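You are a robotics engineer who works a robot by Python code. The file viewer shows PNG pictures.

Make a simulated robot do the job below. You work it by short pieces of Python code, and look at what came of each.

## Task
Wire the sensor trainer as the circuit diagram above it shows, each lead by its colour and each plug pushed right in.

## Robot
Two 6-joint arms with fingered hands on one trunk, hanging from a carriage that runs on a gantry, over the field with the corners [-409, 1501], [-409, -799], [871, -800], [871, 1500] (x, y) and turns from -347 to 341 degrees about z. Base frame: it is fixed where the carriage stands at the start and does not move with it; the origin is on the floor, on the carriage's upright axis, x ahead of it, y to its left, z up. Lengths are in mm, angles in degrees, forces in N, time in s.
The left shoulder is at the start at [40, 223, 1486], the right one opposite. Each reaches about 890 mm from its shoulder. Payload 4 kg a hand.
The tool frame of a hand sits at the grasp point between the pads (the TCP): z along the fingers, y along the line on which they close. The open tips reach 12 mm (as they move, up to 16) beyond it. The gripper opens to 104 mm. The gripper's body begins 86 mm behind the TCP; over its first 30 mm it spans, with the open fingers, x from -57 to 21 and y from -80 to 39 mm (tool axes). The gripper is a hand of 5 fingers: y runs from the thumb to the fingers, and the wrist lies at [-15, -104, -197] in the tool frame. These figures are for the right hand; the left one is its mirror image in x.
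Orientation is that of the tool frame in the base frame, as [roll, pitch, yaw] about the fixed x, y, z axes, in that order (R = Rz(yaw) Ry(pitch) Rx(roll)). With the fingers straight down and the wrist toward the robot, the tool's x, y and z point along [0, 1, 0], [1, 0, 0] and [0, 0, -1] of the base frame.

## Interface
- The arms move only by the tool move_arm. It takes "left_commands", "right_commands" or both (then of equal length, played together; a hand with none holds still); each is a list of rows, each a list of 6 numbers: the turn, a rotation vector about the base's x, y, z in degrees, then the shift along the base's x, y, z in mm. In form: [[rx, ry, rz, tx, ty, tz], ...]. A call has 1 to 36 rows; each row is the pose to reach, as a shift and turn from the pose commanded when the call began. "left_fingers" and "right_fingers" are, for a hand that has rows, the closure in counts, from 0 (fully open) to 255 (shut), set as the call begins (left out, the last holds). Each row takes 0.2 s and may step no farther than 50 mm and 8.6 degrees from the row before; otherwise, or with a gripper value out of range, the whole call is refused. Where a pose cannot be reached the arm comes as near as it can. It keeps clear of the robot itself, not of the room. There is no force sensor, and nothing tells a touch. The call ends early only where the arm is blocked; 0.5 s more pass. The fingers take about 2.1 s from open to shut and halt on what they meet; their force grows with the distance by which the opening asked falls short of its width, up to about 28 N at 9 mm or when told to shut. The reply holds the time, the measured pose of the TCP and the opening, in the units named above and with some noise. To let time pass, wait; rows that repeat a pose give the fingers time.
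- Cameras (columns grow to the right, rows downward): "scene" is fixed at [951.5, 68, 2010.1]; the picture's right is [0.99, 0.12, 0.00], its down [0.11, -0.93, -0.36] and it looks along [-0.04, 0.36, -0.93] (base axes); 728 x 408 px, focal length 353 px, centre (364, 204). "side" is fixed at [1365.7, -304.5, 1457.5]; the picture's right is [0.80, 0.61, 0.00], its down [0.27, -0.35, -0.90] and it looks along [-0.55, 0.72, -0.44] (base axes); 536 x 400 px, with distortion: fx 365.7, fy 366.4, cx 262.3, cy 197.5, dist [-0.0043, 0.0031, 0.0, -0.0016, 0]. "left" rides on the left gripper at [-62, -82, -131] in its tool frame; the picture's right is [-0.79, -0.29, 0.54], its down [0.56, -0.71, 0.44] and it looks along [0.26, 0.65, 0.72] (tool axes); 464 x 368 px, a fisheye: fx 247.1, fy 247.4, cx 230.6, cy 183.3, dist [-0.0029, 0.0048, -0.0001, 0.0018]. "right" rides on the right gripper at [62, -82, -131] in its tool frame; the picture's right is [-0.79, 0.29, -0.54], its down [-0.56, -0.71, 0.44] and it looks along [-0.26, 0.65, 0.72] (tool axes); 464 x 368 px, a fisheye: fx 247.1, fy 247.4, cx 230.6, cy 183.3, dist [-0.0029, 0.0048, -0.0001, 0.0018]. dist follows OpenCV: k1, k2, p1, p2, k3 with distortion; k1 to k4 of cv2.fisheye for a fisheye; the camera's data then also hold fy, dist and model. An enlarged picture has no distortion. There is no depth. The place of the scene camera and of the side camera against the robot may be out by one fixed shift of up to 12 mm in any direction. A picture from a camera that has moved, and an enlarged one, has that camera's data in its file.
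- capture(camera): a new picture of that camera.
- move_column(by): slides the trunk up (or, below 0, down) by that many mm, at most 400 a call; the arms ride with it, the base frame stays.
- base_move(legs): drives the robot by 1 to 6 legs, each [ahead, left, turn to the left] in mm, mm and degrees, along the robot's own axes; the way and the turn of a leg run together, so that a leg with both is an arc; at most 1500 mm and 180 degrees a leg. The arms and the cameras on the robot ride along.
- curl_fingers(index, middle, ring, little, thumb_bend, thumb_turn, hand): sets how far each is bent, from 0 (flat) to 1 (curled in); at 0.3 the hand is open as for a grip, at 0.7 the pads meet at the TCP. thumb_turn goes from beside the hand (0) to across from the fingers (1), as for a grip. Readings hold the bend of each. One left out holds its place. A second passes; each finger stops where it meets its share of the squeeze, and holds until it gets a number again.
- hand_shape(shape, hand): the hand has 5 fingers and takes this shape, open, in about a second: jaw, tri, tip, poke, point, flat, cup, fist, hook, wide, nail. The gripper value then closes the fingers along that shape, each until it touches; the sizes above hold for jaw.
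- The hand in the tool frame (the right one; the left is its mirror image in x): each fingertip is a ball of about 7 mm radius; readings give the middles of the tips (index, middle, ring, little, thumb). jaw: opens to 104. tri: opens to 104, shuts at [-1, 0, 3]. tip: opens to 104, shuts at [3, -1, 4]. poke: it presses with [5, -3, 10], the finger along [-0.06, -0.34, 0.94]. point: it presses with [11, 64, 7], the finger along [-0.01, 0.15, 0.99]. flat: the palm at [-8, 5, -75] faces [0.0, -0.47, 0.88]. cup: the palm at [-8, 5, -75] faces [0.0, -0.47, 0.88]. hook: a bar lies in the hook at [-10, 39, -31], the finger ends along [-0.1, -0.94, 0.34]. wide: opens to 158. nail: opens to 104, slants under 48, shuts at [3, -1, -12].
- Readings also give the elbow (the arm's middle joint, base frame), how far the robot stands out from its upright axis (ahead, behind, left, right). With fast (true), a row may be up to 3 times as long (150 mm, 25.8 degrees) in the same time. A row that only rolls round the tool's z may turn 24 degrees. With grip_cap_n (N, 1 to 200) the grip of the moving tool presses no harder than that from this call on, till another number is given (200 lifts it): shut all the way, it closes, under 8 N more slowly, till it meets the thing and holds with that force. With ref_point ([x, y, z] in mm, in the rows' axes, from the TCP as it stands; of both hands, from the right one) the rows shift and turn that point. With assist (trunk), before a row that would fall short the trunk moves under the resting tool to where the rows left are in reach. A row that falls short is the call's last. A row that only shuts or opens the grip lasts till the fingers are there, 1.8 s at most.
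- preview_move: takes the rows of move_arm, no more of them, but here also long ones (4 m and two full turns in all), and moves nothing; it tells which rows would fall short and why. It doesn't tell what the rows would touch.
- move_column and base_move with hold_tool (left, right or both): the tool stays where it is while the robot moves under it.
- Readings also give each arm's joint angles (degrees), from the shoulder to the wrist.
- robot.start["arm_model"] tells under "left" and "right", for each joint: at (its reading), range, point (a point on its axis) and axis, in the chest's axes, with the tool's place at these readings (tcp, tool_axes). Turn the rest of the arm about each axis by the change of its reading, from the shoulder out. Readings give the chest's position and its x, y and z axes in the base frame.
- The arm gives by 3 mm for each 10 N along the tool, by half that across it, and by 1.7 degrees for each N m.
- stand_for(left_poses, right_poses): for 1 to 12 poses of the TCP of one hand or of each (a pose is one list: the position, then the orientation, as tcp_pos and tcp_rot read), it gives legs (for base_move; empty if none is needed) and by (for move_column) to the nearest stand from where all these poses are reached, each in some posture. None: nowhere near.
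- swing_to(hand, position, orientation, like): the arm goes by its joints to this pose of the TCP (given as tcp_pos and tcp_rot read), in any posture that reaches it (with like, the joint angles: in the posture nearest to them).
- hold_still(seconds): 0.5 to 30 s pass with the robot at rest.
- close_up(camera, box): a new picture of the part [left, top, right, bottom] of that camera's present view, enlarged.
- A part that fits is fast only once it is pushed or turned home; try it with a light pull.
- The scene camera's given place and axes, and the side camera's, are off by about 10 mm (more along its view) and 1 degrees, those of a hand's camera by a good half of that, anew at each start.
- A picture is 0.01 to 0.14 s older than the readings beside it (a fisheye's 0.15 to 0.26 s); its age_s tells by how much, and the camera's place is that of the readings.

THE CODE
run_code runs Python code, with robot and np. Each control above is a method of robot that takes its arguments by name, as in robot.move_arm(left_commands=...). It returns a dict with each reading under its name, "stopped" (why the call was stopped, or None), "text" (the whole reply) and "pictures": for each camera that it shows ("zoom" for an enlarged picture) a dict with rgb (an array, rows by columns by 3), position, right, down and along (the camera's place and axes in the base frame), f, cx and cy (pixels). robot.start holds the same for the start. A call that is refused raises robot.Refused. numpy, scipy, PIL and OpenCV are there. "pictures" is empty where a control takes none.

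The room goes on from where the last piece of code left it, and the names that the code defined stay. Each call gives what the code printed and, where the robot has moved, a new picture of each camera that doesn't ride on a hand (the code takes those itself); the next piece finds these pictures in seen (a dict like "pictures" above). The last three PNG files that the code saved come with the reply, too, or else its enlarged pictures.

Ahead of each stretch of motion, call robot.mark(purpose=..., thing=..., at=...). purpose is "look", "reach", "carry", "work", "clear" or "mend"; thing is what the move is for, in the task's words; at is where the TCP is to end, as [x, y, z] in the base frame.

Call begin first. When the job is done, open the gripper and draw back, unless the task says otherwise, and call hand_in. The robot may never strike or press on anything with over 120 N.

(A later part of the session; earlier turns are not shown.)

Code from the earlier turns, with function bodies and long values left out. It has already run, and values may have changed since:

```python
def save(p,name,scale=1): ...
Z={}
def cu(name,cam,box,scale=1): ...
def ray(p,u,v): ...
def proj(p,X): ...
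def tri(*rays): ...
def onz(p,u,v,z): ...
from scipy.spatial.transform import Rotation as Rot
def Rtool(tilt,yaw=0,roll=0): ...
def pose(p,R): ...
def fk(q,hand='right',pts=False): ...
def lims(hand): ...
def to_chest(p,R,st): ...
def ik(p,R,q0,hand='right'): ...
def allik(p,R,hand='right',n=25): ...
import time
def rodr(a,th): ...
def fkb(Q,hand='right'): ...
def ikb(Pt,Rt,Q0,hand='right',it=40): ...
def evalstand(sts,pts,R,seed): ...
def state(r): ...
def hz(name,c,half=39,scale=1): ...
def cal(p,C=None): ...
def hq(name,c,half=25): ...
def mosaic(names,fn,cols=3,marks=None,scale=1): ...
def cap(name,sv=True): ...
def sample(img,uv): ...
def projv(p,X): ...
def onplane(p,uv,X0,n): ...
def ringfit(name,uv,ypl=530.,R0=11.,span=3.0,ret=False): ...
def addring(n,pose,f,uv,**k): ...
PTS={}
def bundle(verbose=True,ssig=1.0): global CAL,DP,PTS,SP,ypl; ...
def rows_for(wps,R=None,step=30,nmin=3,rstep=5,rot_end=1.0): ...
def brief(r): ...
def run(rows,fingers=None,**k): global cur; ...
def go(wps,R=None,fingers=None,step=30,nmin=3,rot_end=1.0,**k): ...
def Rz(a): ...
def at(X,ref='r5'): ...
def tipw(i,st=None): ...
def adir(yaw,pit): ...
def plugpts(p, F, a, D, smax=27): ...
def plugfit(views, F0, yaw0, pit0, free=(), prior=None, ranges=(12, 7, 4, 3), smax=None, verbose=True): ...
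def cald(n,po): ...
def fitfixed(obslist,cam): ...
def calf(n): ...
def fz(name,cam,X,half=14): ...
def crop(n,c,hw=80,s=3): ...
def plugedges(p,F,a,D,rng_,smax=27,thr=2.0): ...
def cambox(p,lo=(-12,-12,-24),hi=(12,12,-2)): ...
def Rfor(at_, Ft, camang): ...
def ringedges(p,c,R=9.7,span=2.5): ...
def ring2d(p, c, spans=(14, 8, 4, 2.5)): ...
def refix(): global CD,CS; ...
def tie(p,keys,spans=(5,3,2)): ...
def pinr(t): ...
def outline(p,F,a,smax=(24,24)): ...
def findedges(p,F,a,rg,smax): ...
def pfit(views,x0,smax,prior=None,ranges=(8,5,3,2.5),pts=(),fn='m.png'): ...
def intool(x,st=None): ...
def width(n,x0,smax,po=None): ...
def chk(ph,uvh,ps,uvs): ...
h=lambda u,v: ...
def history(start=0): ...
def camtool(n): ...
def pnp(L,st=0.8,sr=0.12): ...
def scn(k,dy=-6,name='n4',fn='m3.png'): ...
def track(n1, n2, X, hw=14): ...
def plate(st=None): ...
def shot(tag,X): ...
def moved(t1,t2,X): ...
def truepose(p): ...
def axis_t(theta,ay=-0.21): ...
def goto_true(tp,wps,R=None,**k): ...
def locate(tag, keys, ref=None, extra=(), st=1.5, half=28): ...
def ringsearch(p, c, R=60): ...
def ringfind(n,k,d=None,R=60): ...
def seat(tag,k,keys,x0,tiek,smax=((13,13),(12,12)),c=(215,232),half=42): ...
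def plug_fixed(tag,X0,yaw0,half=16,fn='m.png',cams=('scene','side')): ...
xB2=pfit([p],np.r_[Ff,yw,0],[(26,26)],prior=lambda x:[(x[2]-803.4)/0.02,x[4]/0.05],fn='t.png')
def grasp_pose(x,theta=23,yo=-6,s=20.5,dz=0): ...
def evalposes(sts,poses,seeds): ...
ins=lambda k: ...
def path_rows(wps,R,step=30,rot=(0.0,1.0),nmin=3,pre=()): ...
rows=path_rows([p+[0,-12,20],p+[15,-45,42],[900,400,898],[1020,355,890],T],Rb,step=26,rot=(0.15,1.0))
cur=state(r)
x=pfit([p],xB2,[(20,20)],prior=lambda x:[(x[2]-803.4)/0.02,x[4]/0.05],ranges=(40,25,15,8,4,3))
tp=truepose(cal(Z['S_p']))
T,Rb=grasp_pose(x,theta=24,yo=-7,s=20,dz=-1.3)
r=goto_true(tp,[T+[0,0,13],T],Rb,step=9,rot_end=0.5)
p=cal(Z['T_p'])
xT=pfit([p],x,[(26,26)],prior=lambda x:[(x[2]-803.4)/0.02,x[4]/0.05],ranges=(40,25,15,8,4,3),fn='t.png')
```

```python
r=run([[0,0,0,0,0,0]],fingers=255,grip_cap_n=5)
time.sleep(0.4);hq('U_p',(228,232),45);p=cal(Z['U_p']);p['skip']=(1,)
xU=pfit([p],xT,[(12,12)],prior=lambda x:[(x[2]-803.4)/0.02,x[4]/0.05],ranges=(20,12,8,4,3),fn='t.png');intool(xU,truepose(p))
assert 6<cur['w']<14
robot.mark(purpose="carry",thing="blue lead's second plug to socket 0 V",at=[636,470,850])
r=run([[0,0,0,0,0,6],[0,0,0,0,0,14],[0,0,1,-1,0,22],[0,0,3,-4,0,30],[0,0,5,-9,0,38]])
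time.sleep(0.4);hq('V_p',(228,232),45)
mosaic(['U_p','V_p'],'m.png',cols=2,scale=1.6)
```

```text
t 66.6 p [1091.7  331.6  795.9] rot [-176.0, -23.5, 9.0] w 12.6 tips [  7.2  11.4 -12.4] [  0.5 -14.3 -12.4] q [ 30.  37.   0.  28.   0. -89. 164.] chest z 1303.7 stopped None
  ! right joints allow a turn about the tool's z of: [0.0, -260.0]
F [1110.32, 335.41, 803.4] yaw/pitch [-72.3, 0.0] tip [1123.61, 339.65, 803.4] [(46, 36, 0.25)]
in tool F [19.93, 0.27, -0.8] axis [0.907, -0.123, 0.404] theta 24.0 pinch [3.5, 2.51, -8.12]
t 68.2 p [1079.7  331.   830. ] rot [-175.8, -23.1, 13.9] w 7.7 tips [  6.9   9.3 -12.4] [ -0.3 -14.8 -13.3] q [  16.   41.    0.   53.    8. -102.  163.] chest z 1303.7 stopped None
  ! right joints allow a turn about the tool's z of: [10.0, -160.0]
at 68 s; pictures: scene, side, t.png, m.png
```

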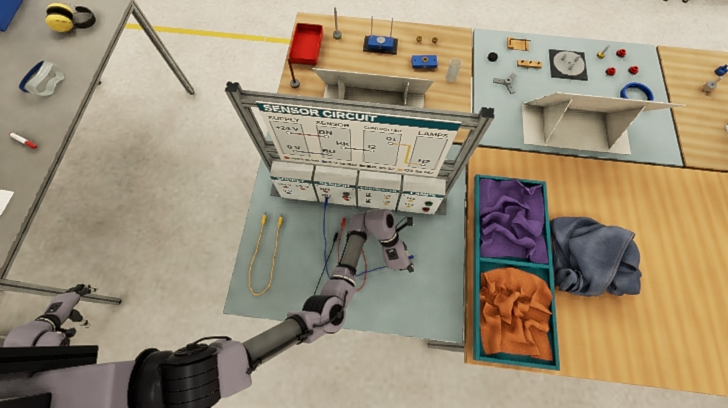

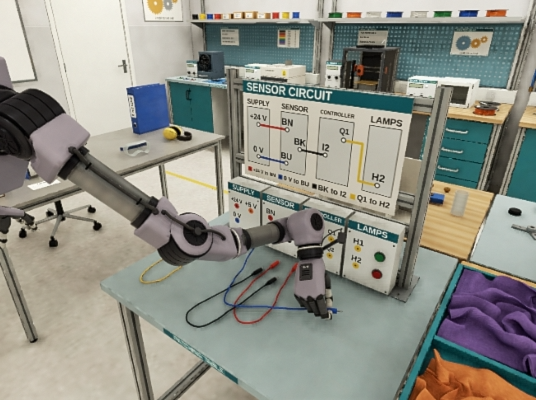

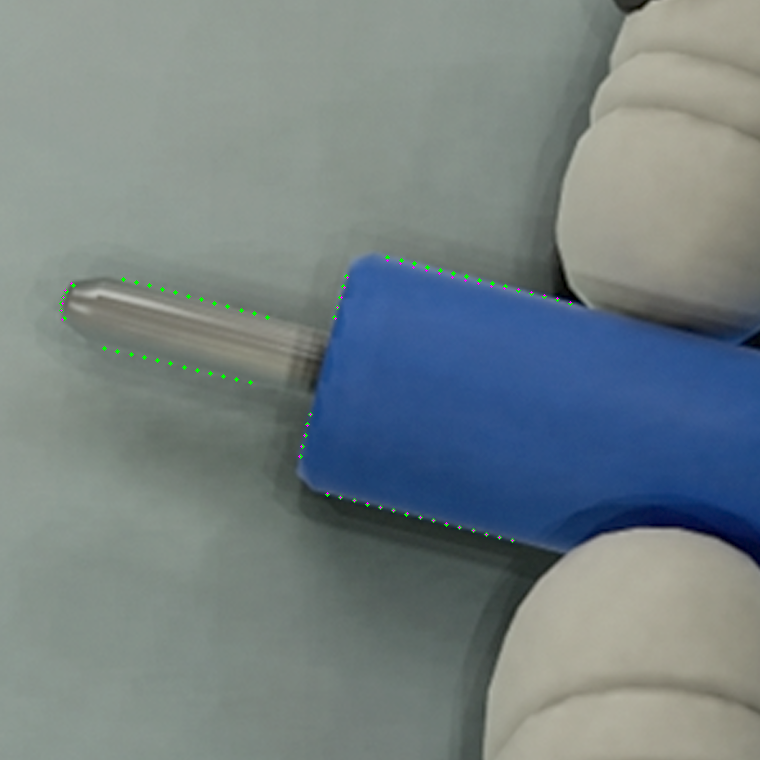

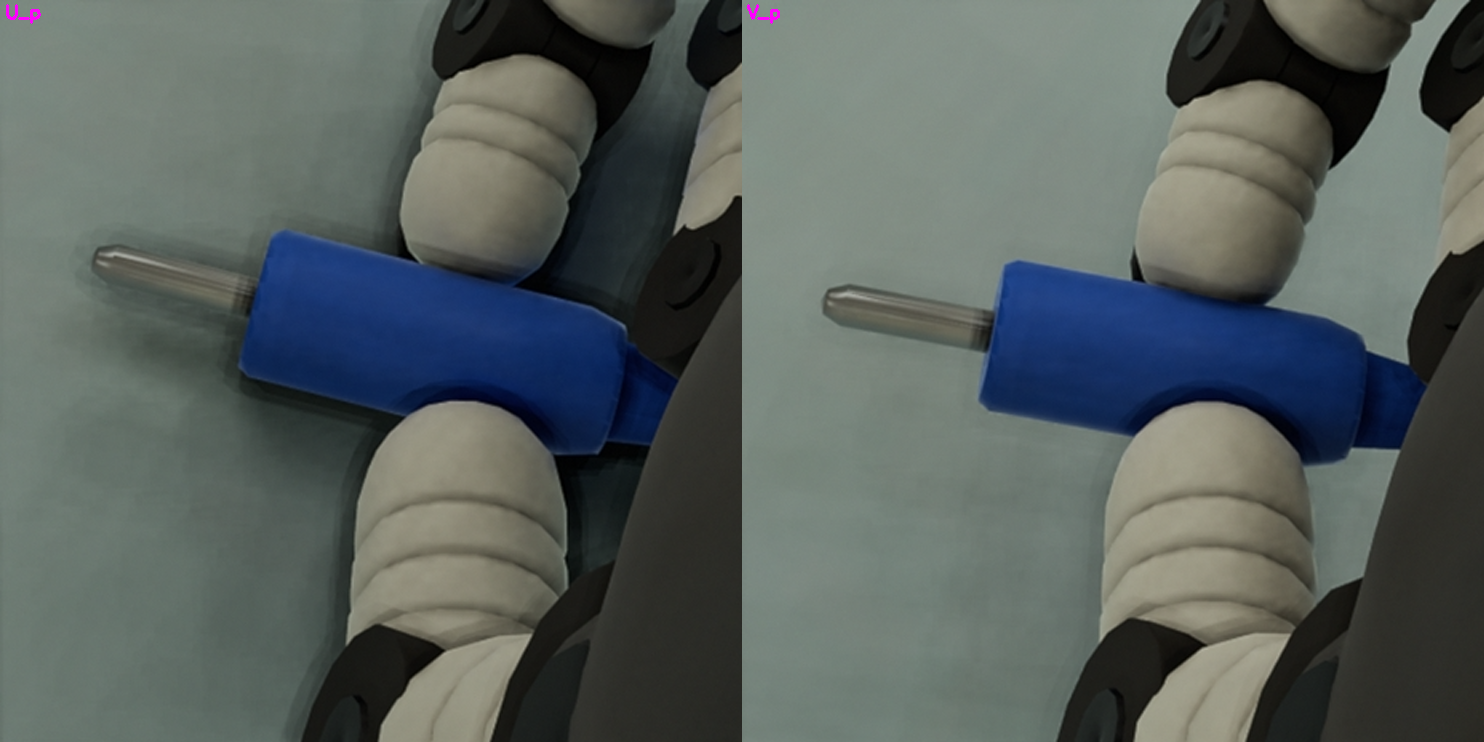

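```python
at_=axis_t(21,-0.22);Ft=np.array([20.6,-3.0,-2.6])
R2=Rfor(at_,Ft,24);T=PTS['0']-[0,13.95+14,0]-R2@Ft
rows=path_rows([[1000,335,868],[850,350,885],[700,375,885],T+[0,-35,6],T+[0,-16,0],T],R2,step=26,rot=(0,0.62));print(len(rows),T)
pv=robot.preview_move(right_commands=rows)['text'];print(pv)
assert pv.startswith('every row')
r=run(rows)
time.sleep(0.4)
cap('r14');hq('W_p',(210,232),34)
fz('n4','scene',PTS['0']+[0,-12,0],14);c=projv(calf('n4'),PTS['0']+[0,-14,0]);im,o=crop('n4',c,100,5);print(o);mosaic([im],'m3.png',cols=1);save(Z['W_p'],'m.png',2)
```

```text
26 [635.9 466.9 848.8]
every row is in reach
right fingertips at the last pose, as now bent (base frame): [[648.0, 466.0, 862.0], [631.0, 439.0, 896.0], [625.0, 422.0, 898.0], [618.0, 406.0, 898.0], [624.0, 465.0, 862.0]]
t 73.8 p [636.1 465.9 846.8] rot [-175.2, -19.9, 75.5] w 7.7 tips [  6.9   9.3 -12.4] [ -0.3 -14.8 -13.3] q [ 23.  -7.   0.  72. -44. -95. 123.] chest z 1303.7 stopped None
  ! right joints allow a turn about the tool's z of: [50.0, -260.0]
[262 111]
at 74 s; pictures: scene, side, r14.png, m3.png, m.png
```

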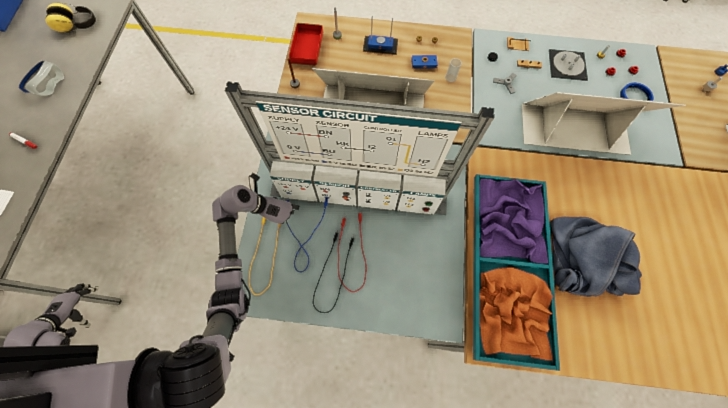

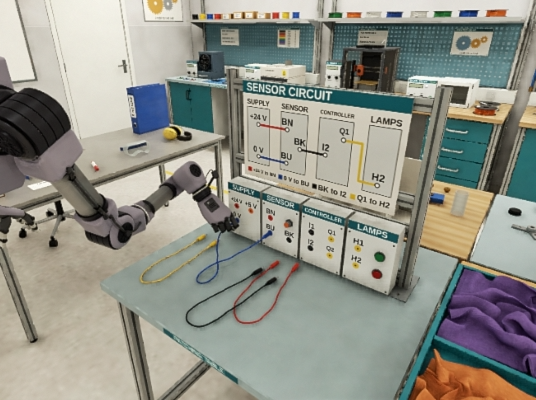

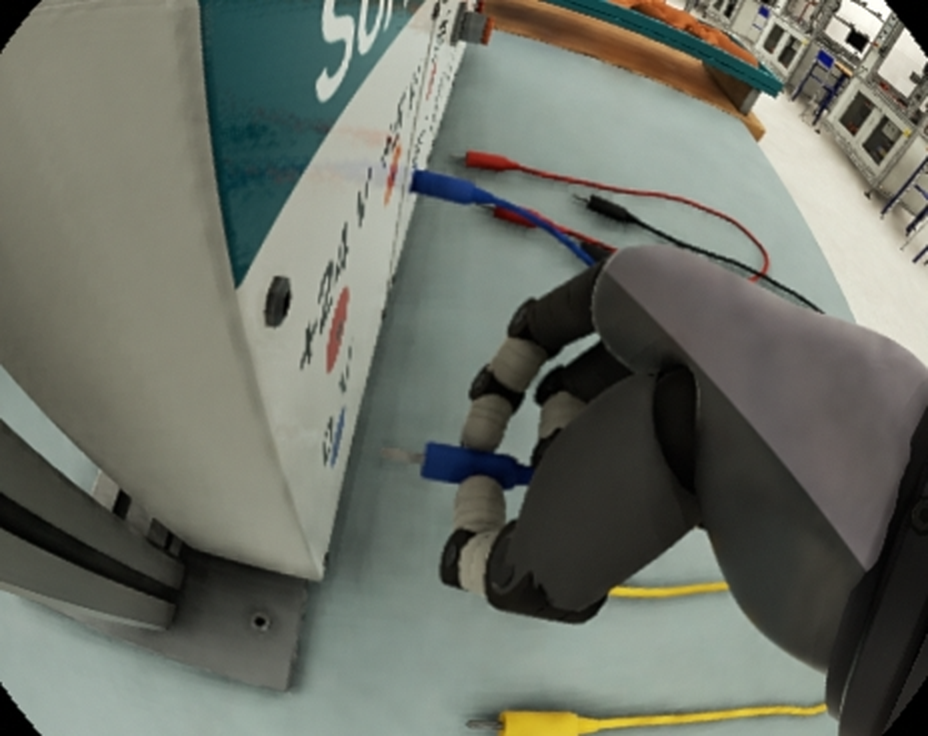

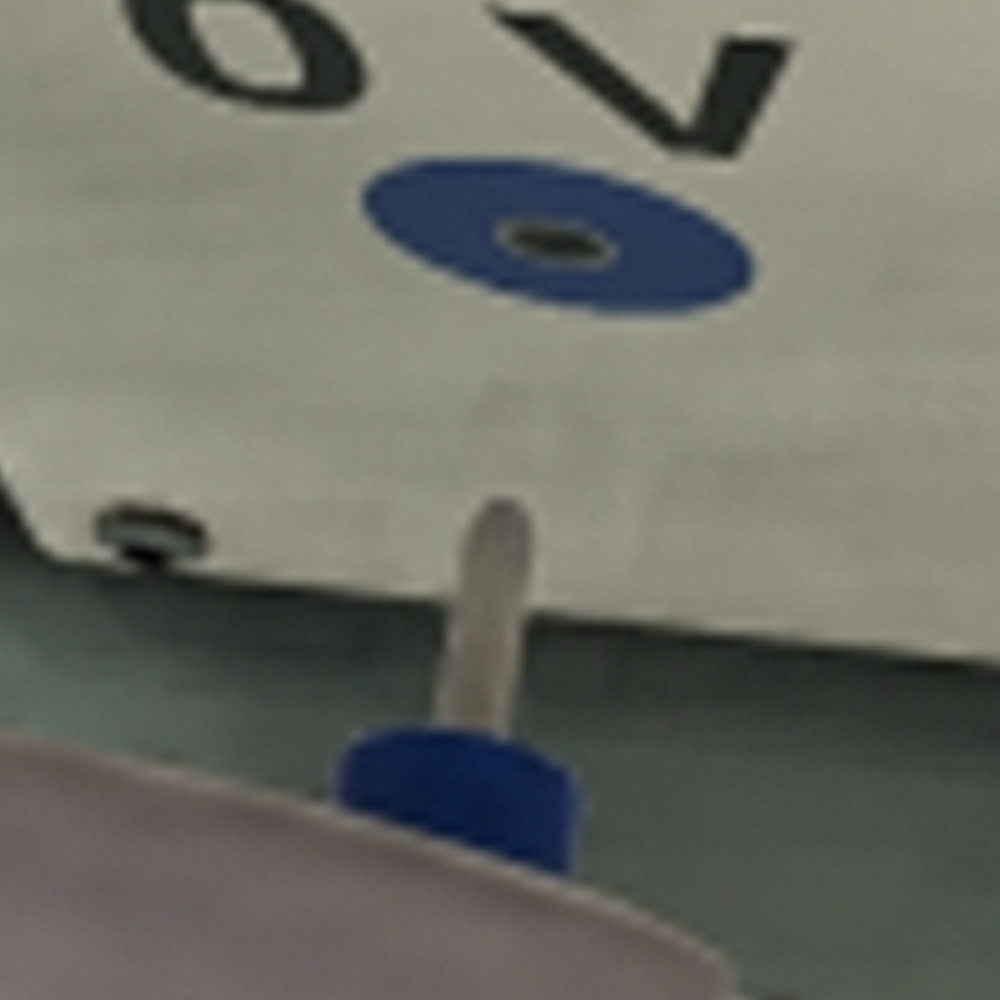

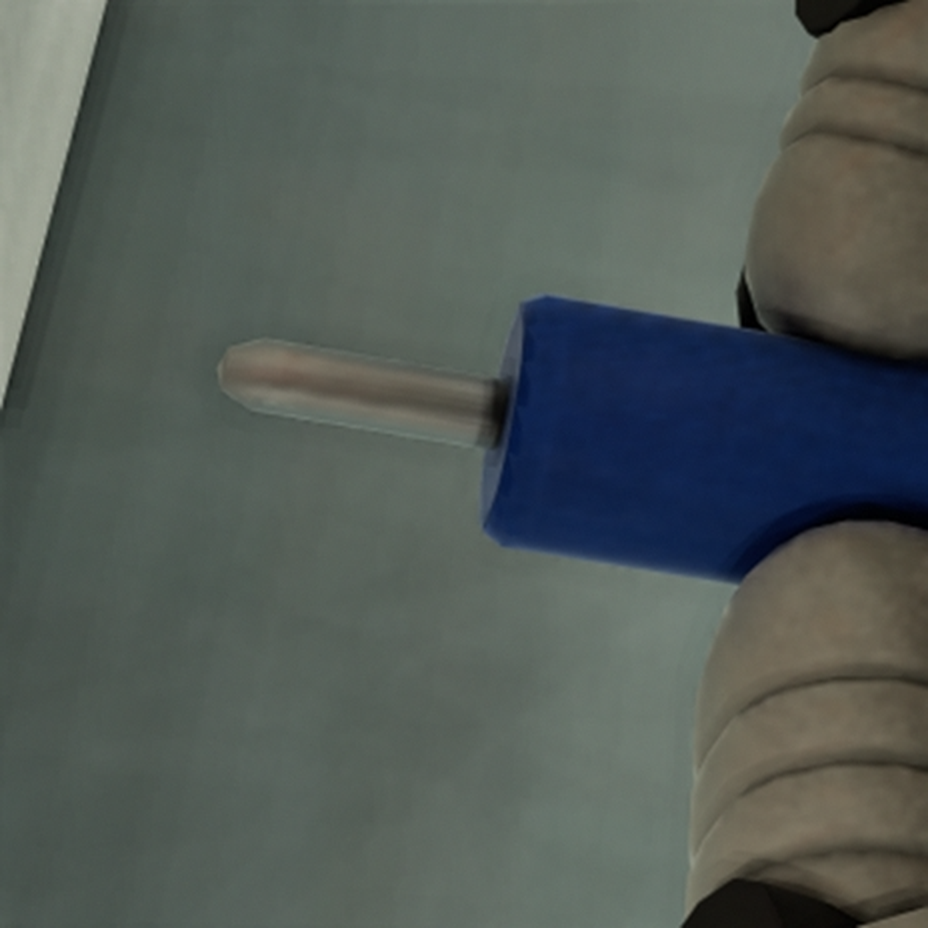

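```python
def align(tag,k,keys,hand_tip,hand_front,scene_tip,o,pic,scale_h=2):
    nm=locate(tag,keys)
    L=[(n,PTS[n[len(tag):]],ringfind(n,n[len(tag):]),0.5 if n[len(tag):]==k else 1.5) for n in nm]
    DP[tag]=pnp(L,st=2)
    ph=cald(pic,tag);ps=tie(calf('n4'),[k])
    hh=lambda uv:(np.array(uv,float)+.5)/scale_h-.5
    rh=ray(ph,*hh(hand_tip));uvs=np.array(o)+np.array(scene_tip)/5
    Xt,e=tri(rh,ray(ps,*uvs))
    # lateral-only and vertical-only solutions along the hand ray
    ts=np.linspace(-6,6,241);P=rh[0]+rh[1]*(np.linalg.norm(Xt-rh[0])+ts)[:,None];dv=projv(ps,P)-uvs
    ya=projv(ps,Xt+[0,1,0])-projv(ps,Xt);ya/=np.linalg.norm(ya);la=np.array([-ya[1],ya[0]])
    print('tip-socket: both',(Xt-PTS[k]).round(2).tolist(),np.round(e,2).tolist(),'lateral',(P[np.abs(dv@la).argmin()]-PTS[k]).round(2).tolist(),'vertical',(P[np.abs(dv@ya).argmin()]-PTS[k]).round(2).tolist())
    tp=truepose(ph);pc,Rc=history(999);print('true tcp',tp['p'],'reading',cur['p'],'cam',ph['position'])
    return ph,ps,tp,Xt
ph,ps,tp,Xt=align('W_','0',['0','24','5'],(218,373),None,(504,501),o,'W_p')
Fh=tri(ray(ph,*h(502,416)),ray(ps,*(o+np.array([466,778])/5)))[0];print(Fh)
xW=pfit([ph,ps],np.r_[Fh,1,3],[(12,12),(3,3)],ranges=(3,2.5));intool(xW,tp);print(PTS['0'])
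```

```text
ring W_0 0 [13.9, 3.0] scale -0.019 med 0.36 72 q 40.0
 ring W_24 24 [18.9, 5.4] scale -0.022 med 0.68 48 q 40.0
 ring W_5 5 [10.8, 10.0] scale -0.018 med 0.35 72 q 40.0
pnp [-0.83, -0.12, -1.01] [0.08, -0.02, 0.09] res [-0.2, -0.2, 0.0, 0.7, 0.5, -0.3, -0.4, -0.1, -0.5, 0.7, -0.2, 0.8]
tip-socket: both [-0.89, -13.49, -2.72] [0.34, 0.34] lateral [-0.87, -13.79, -3.2] vertical [-2.01, -13.82, -0.54]
true tcp [636.3 467.5 846.7] reading [636.1 465.9 846.8] cam [ 574.5  497.6 1000.4]
[637.6 485.7 855. ]
F [637.45, 485.58, 855.17] yaw/pitch [1.0, 0.6] tip [637.2, 499.52, 855.32] [(84, 62, 0.42), (25, 24, 0.41)]
in tool F [19.62, -3.55, -1.56] axis [0.91, -0.24, 0.339] theta 20.4 pinch [3.5, 0.69, -7.56]
[637.8 513.4 858.4]
at 74 s; pictures: m.png
```

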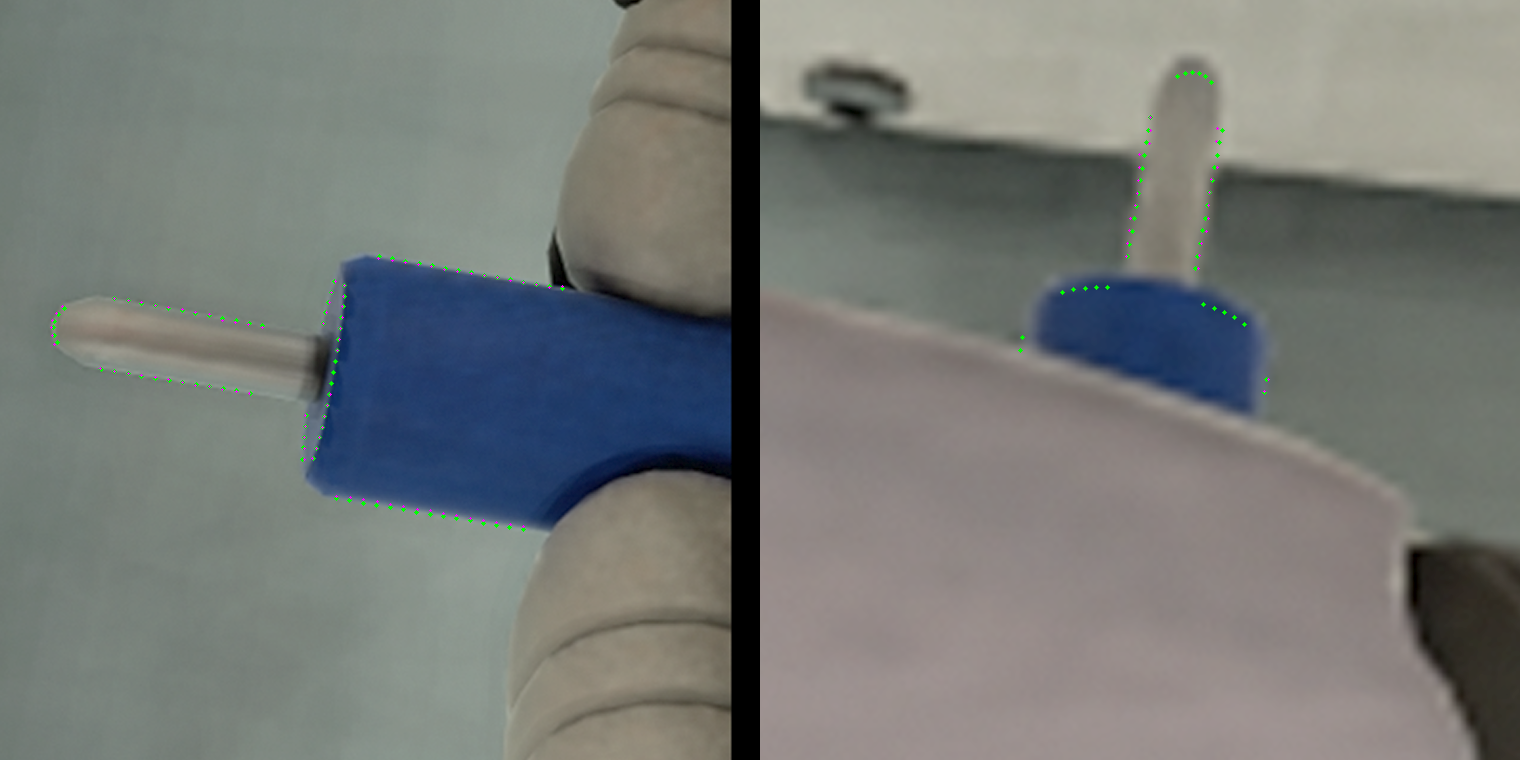

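```python
XP=plate();shot('u',XP)
r=run([[0,0,0,0.5,2,1.8],[0,0,0,0.8,5,3.0],[0,0,0,0.8,8,3.2],[0,0,0,0.8,10.3,3.2]])
time.sleep(0.6);shot('v',XP);dm=moved('u','v',XP);print('hand moved',dm.round(2).tolist())
o=scn('0');hq('X_p',(200,228),34);save(Z['X_p'],'m.png',2)
def jac(k):
    p=calf('n4');return np.array([(projv(p,PTS[k]+e)-projv(p,PTS[k]))*5 for e in np.eye(3)]).round(1).tolist()
print(jac('0'),(ring2d(calf('n4'),PTS['0'],(5,3,2))[0]-o)*5)
```

```text
t 75.0 p [638.2 476.8 851.5] rot [-175.2, -19.9, 75.5] w 7.7 tips [  6.9   9.3 -12.4] [ -0.3 -14.8 -13.3] q [ 25.  -6.   0.  70. -43. -95. 123.] chest z 1303.7 stopped None
  ! right joints allow a turn about the tool's z of: [50.0, -270.0]
hand moved [1.3, 10.37, 5.67]
crop origin [264 104]
[[20.0, 2.1], [3.8, -18.6], [-3.9, -7.8]] [526.  386.5]
at 75 s; pictures: scene, side, m3.png, m.png
```

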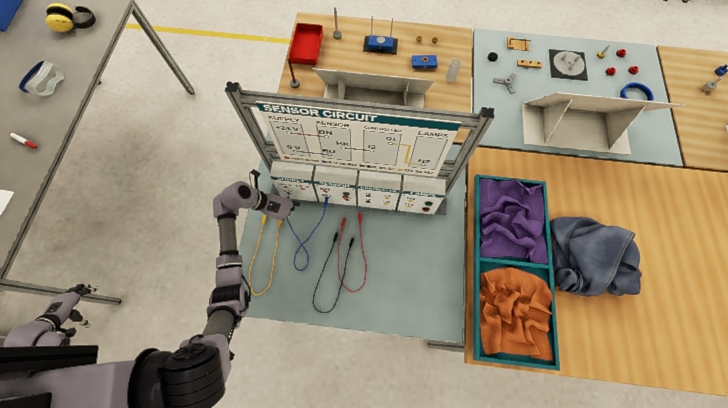

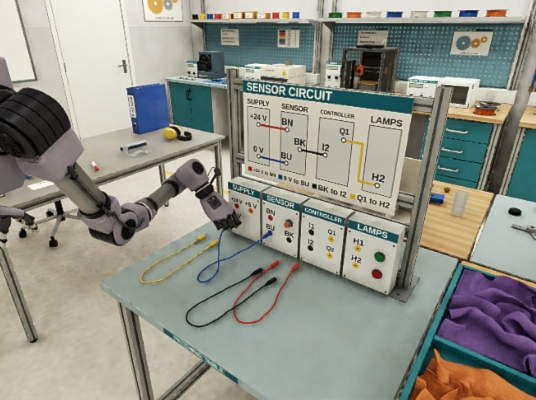

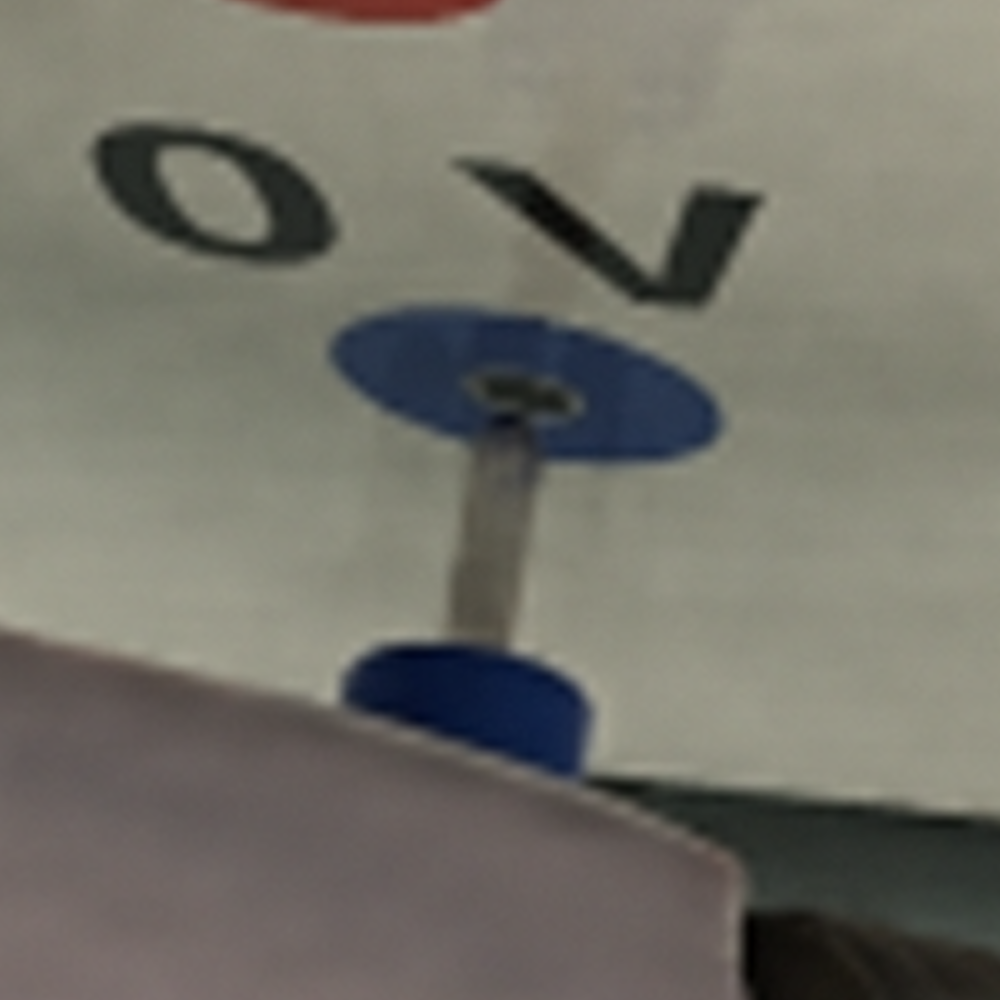

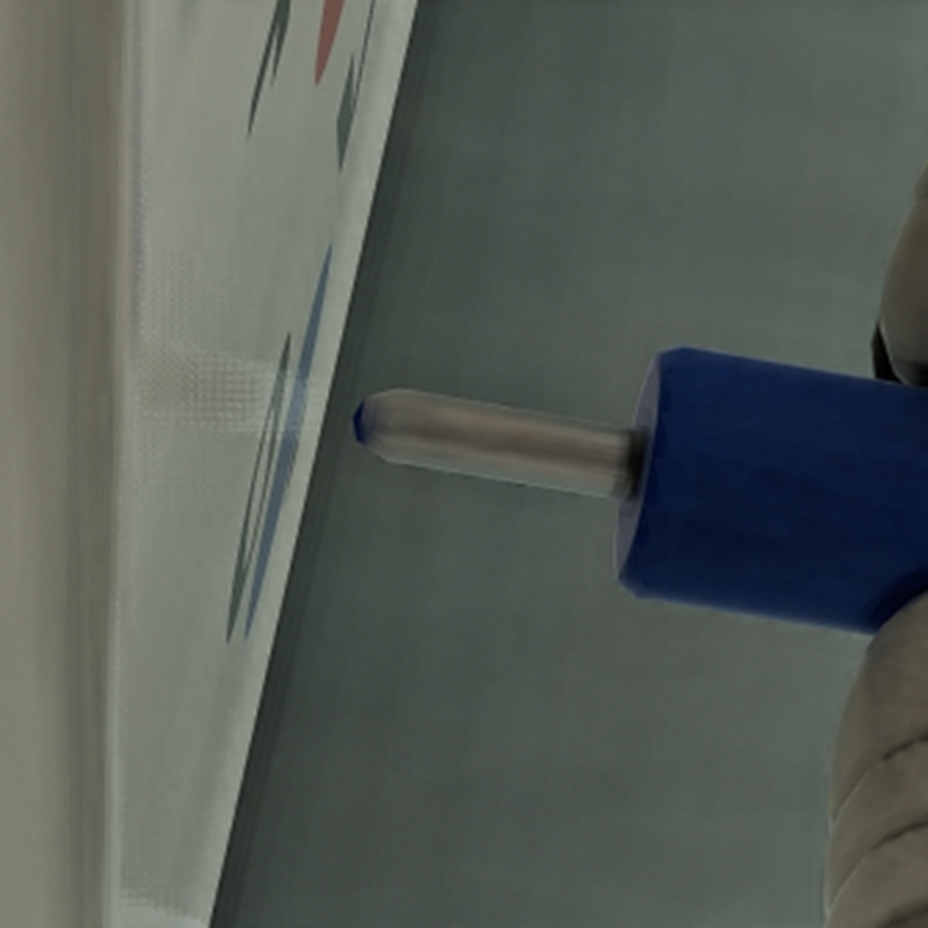

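```python
np.set_printoptions(precision=2,suppress=True)
o=scn('0');print(jac('0'))
```

```text
crop origin [264 104]
[[20.0, 2.1], [3.8, -18.6], [-3.9, -7.8]]
at 75 s; pictures: m3.png
```

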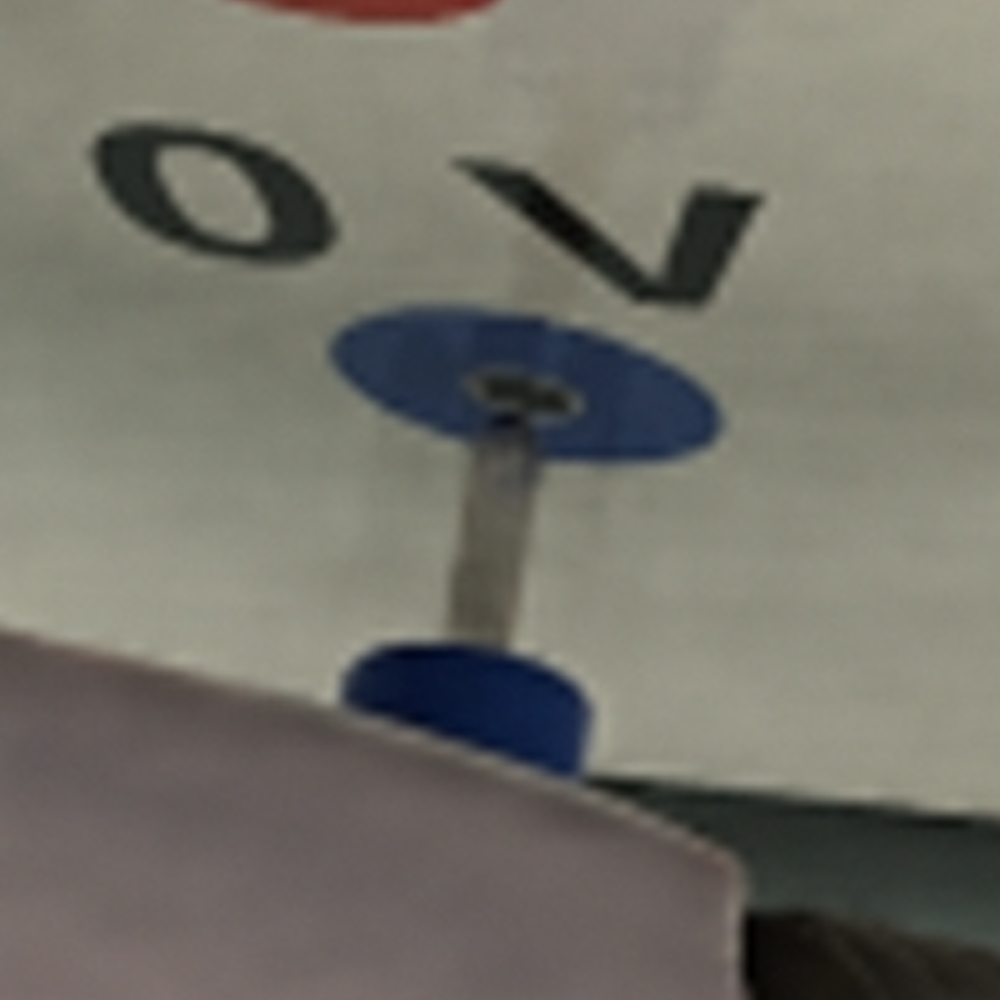

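```python
fz('s4','side',PTS['0']+[0,-6,0],16);p=calf('s4');c=projv(p,PTS['0']+[0,-6,0]);im,o2=crop('s4',c,100,4)
hq('Yp',(215,232),34);save(Z['Yp'],'m2.png',2)
mosaic([im],'m1.png',cols=1)
print([(projv(p,PTS['0']+e)-projv(p,PTS['0']))*4 for e in np.eye(3)])
XP=plate();shot('t0',XP)
```

```text
[array([11.08,  4.19]), array([ 9.4 , -5.63]), array([ -0.45, -12.72])]
at 75 s; pictures: m2.png, m1.png
```

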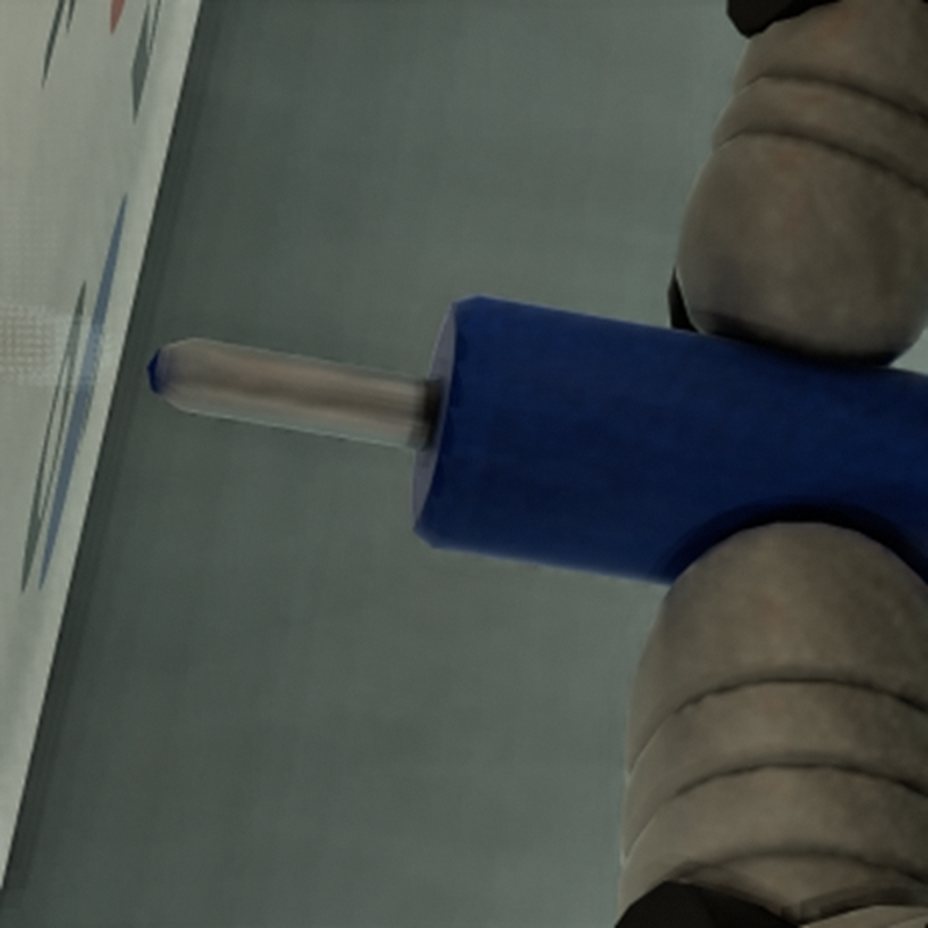

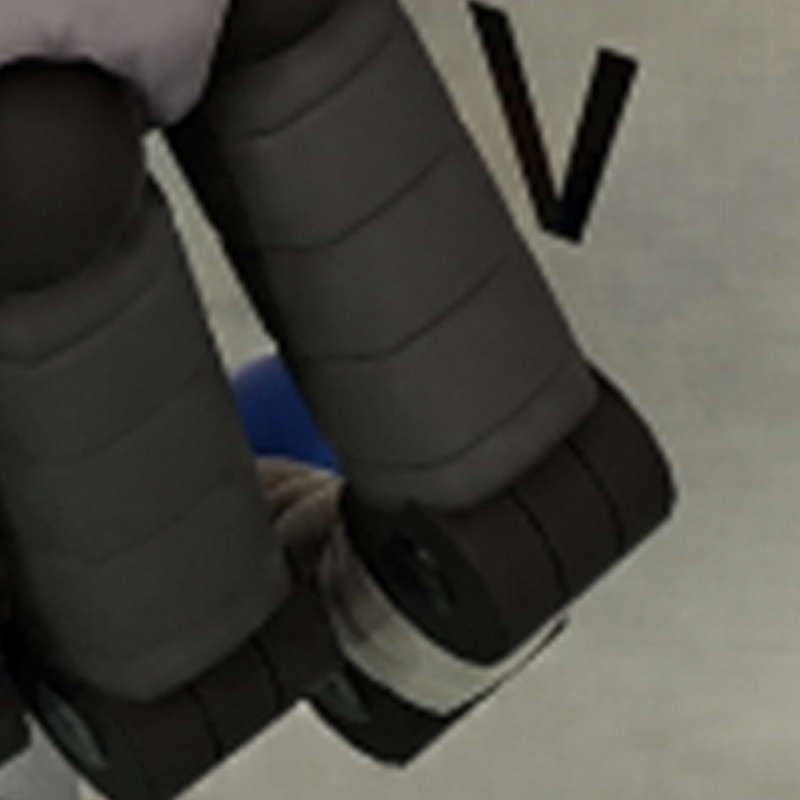

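```python
import time
robot.mark(purpose='carry',thing='second plug of the blue lead to socket 0 V',at=[638,479,849])
run([[0,0,0,-0.2,0.4,-1.2],[0,0,0,-0.4,0.8,-2.3]])
time.sleep(0.4)
shot('t1',XP);print('moved',moved('t0','t1',XP))
o=scn('0');hq('Yp',(215,232),34);save(Z['Yp'],'m2.png',2)
```

```text
t 75.7 p [638.1 477.6 850.6] rot [-175.2, -19.9, 75.5] w 7.7 tips [  6.9   9.3 -12.4] [ -0.3 -14.8 -13.3] q [ 25.  -6.   0.  69. -43. -95. 123.] chest z 1303.7 stopped None
  ! right joints allow a turn about the tool's z of: [50.0, -280.0]
moved [-0.13  1.81 -2.04]
crop origin [264 104]
at 76 s; pictures: scene, side, m3.png, m2.png
```

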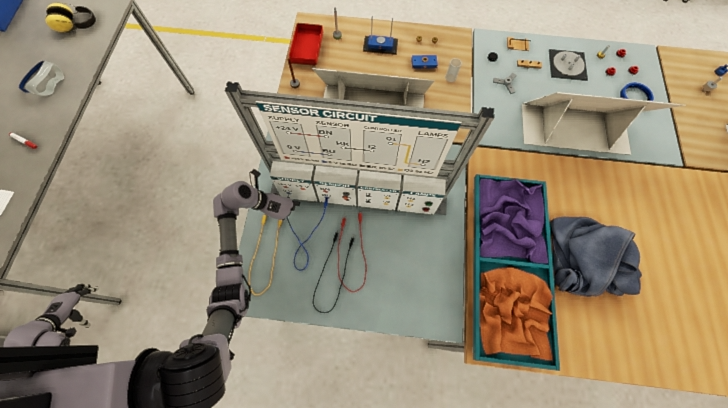

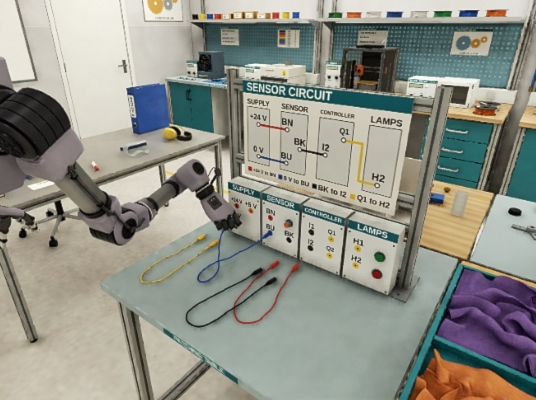

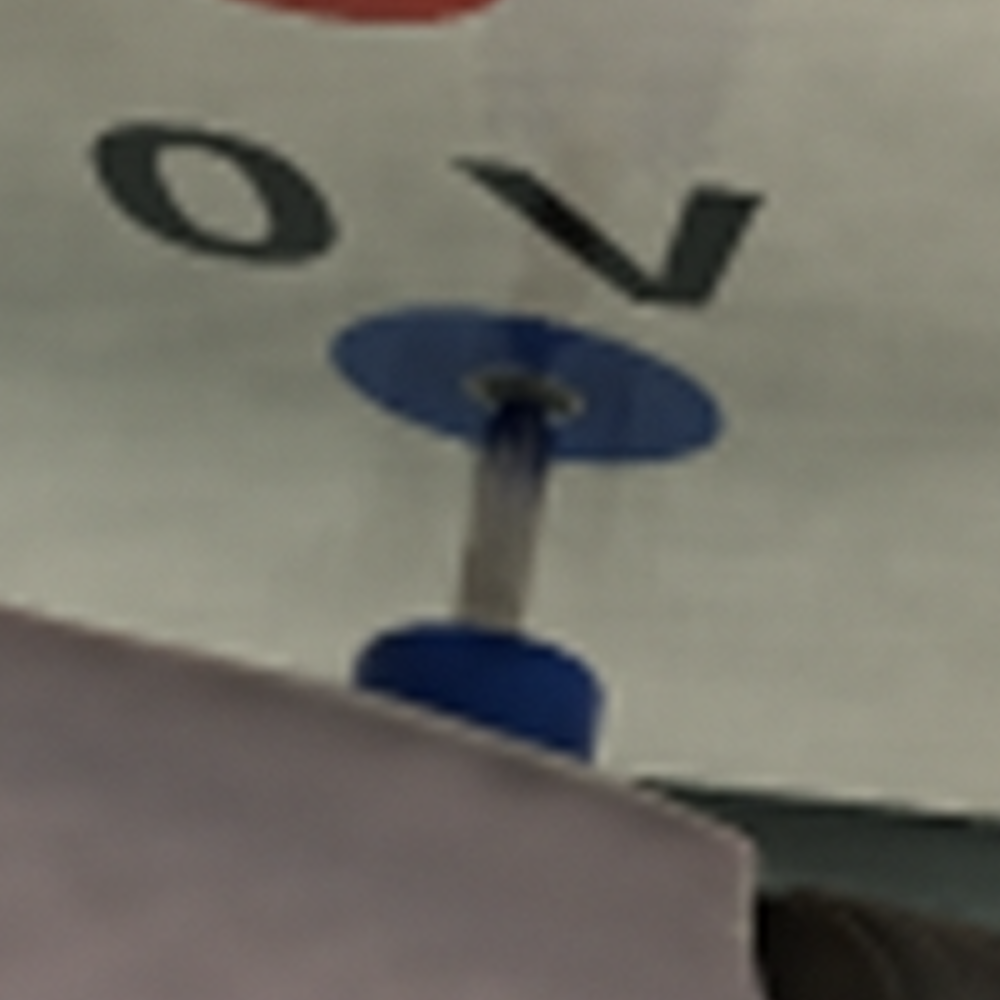

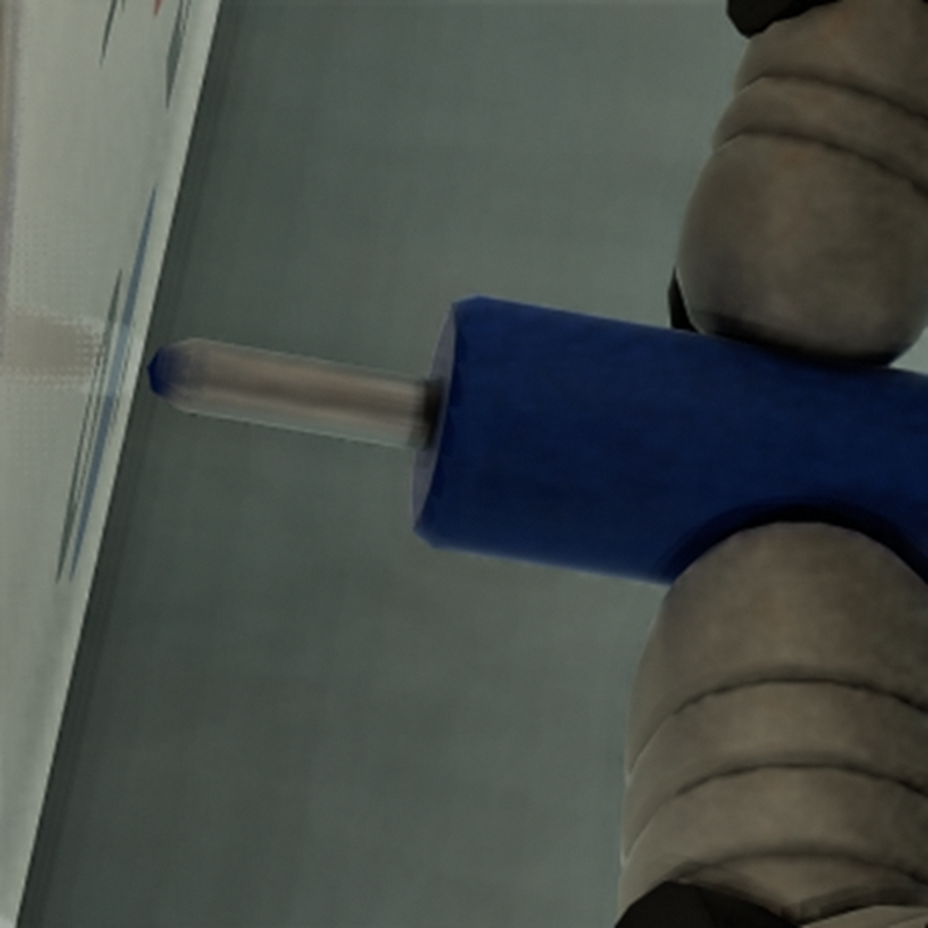

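```python
robot.mark(purpose='work',thing='push the blue plug into socket 0 V',at=[638,492,849])
run([[0,0,0,-0.4,0.1,-1.3],[0,0,0,-0.4,1.5,-1.4],[0,0,0,-0.4,3.2,-1.4],[0,0,0,-0.4,5.0,-1.3],[0,0,0,-0.4,6.0,-1.2]])
time.sleep(0.4)
shot('t2',XP);print('moved',moved('t1','t2',XP))
o=scn('0');hq('Yp',(215,232),34);save(Z['Yp'],'m2.png',2)
```

```text
t 76.8 p [637.  483.  847.3] rot [-175.2, -19.9, 75.5] w 7.8 tips [  6.9   9.3 -12.4] [ -0.3 -14.8 -13.3] q [ 26.  -6.   0.  68. -43. -94. 124.] chest z 1303.7 stopped None
  ! right joints allow a turn about the tool's z of: [50.0, -280.0]
moved [-0.17  4.33 -2.49]
crop origin [264 104]
at 77 s; pictures: scene, side, m3.png, m2.png
```

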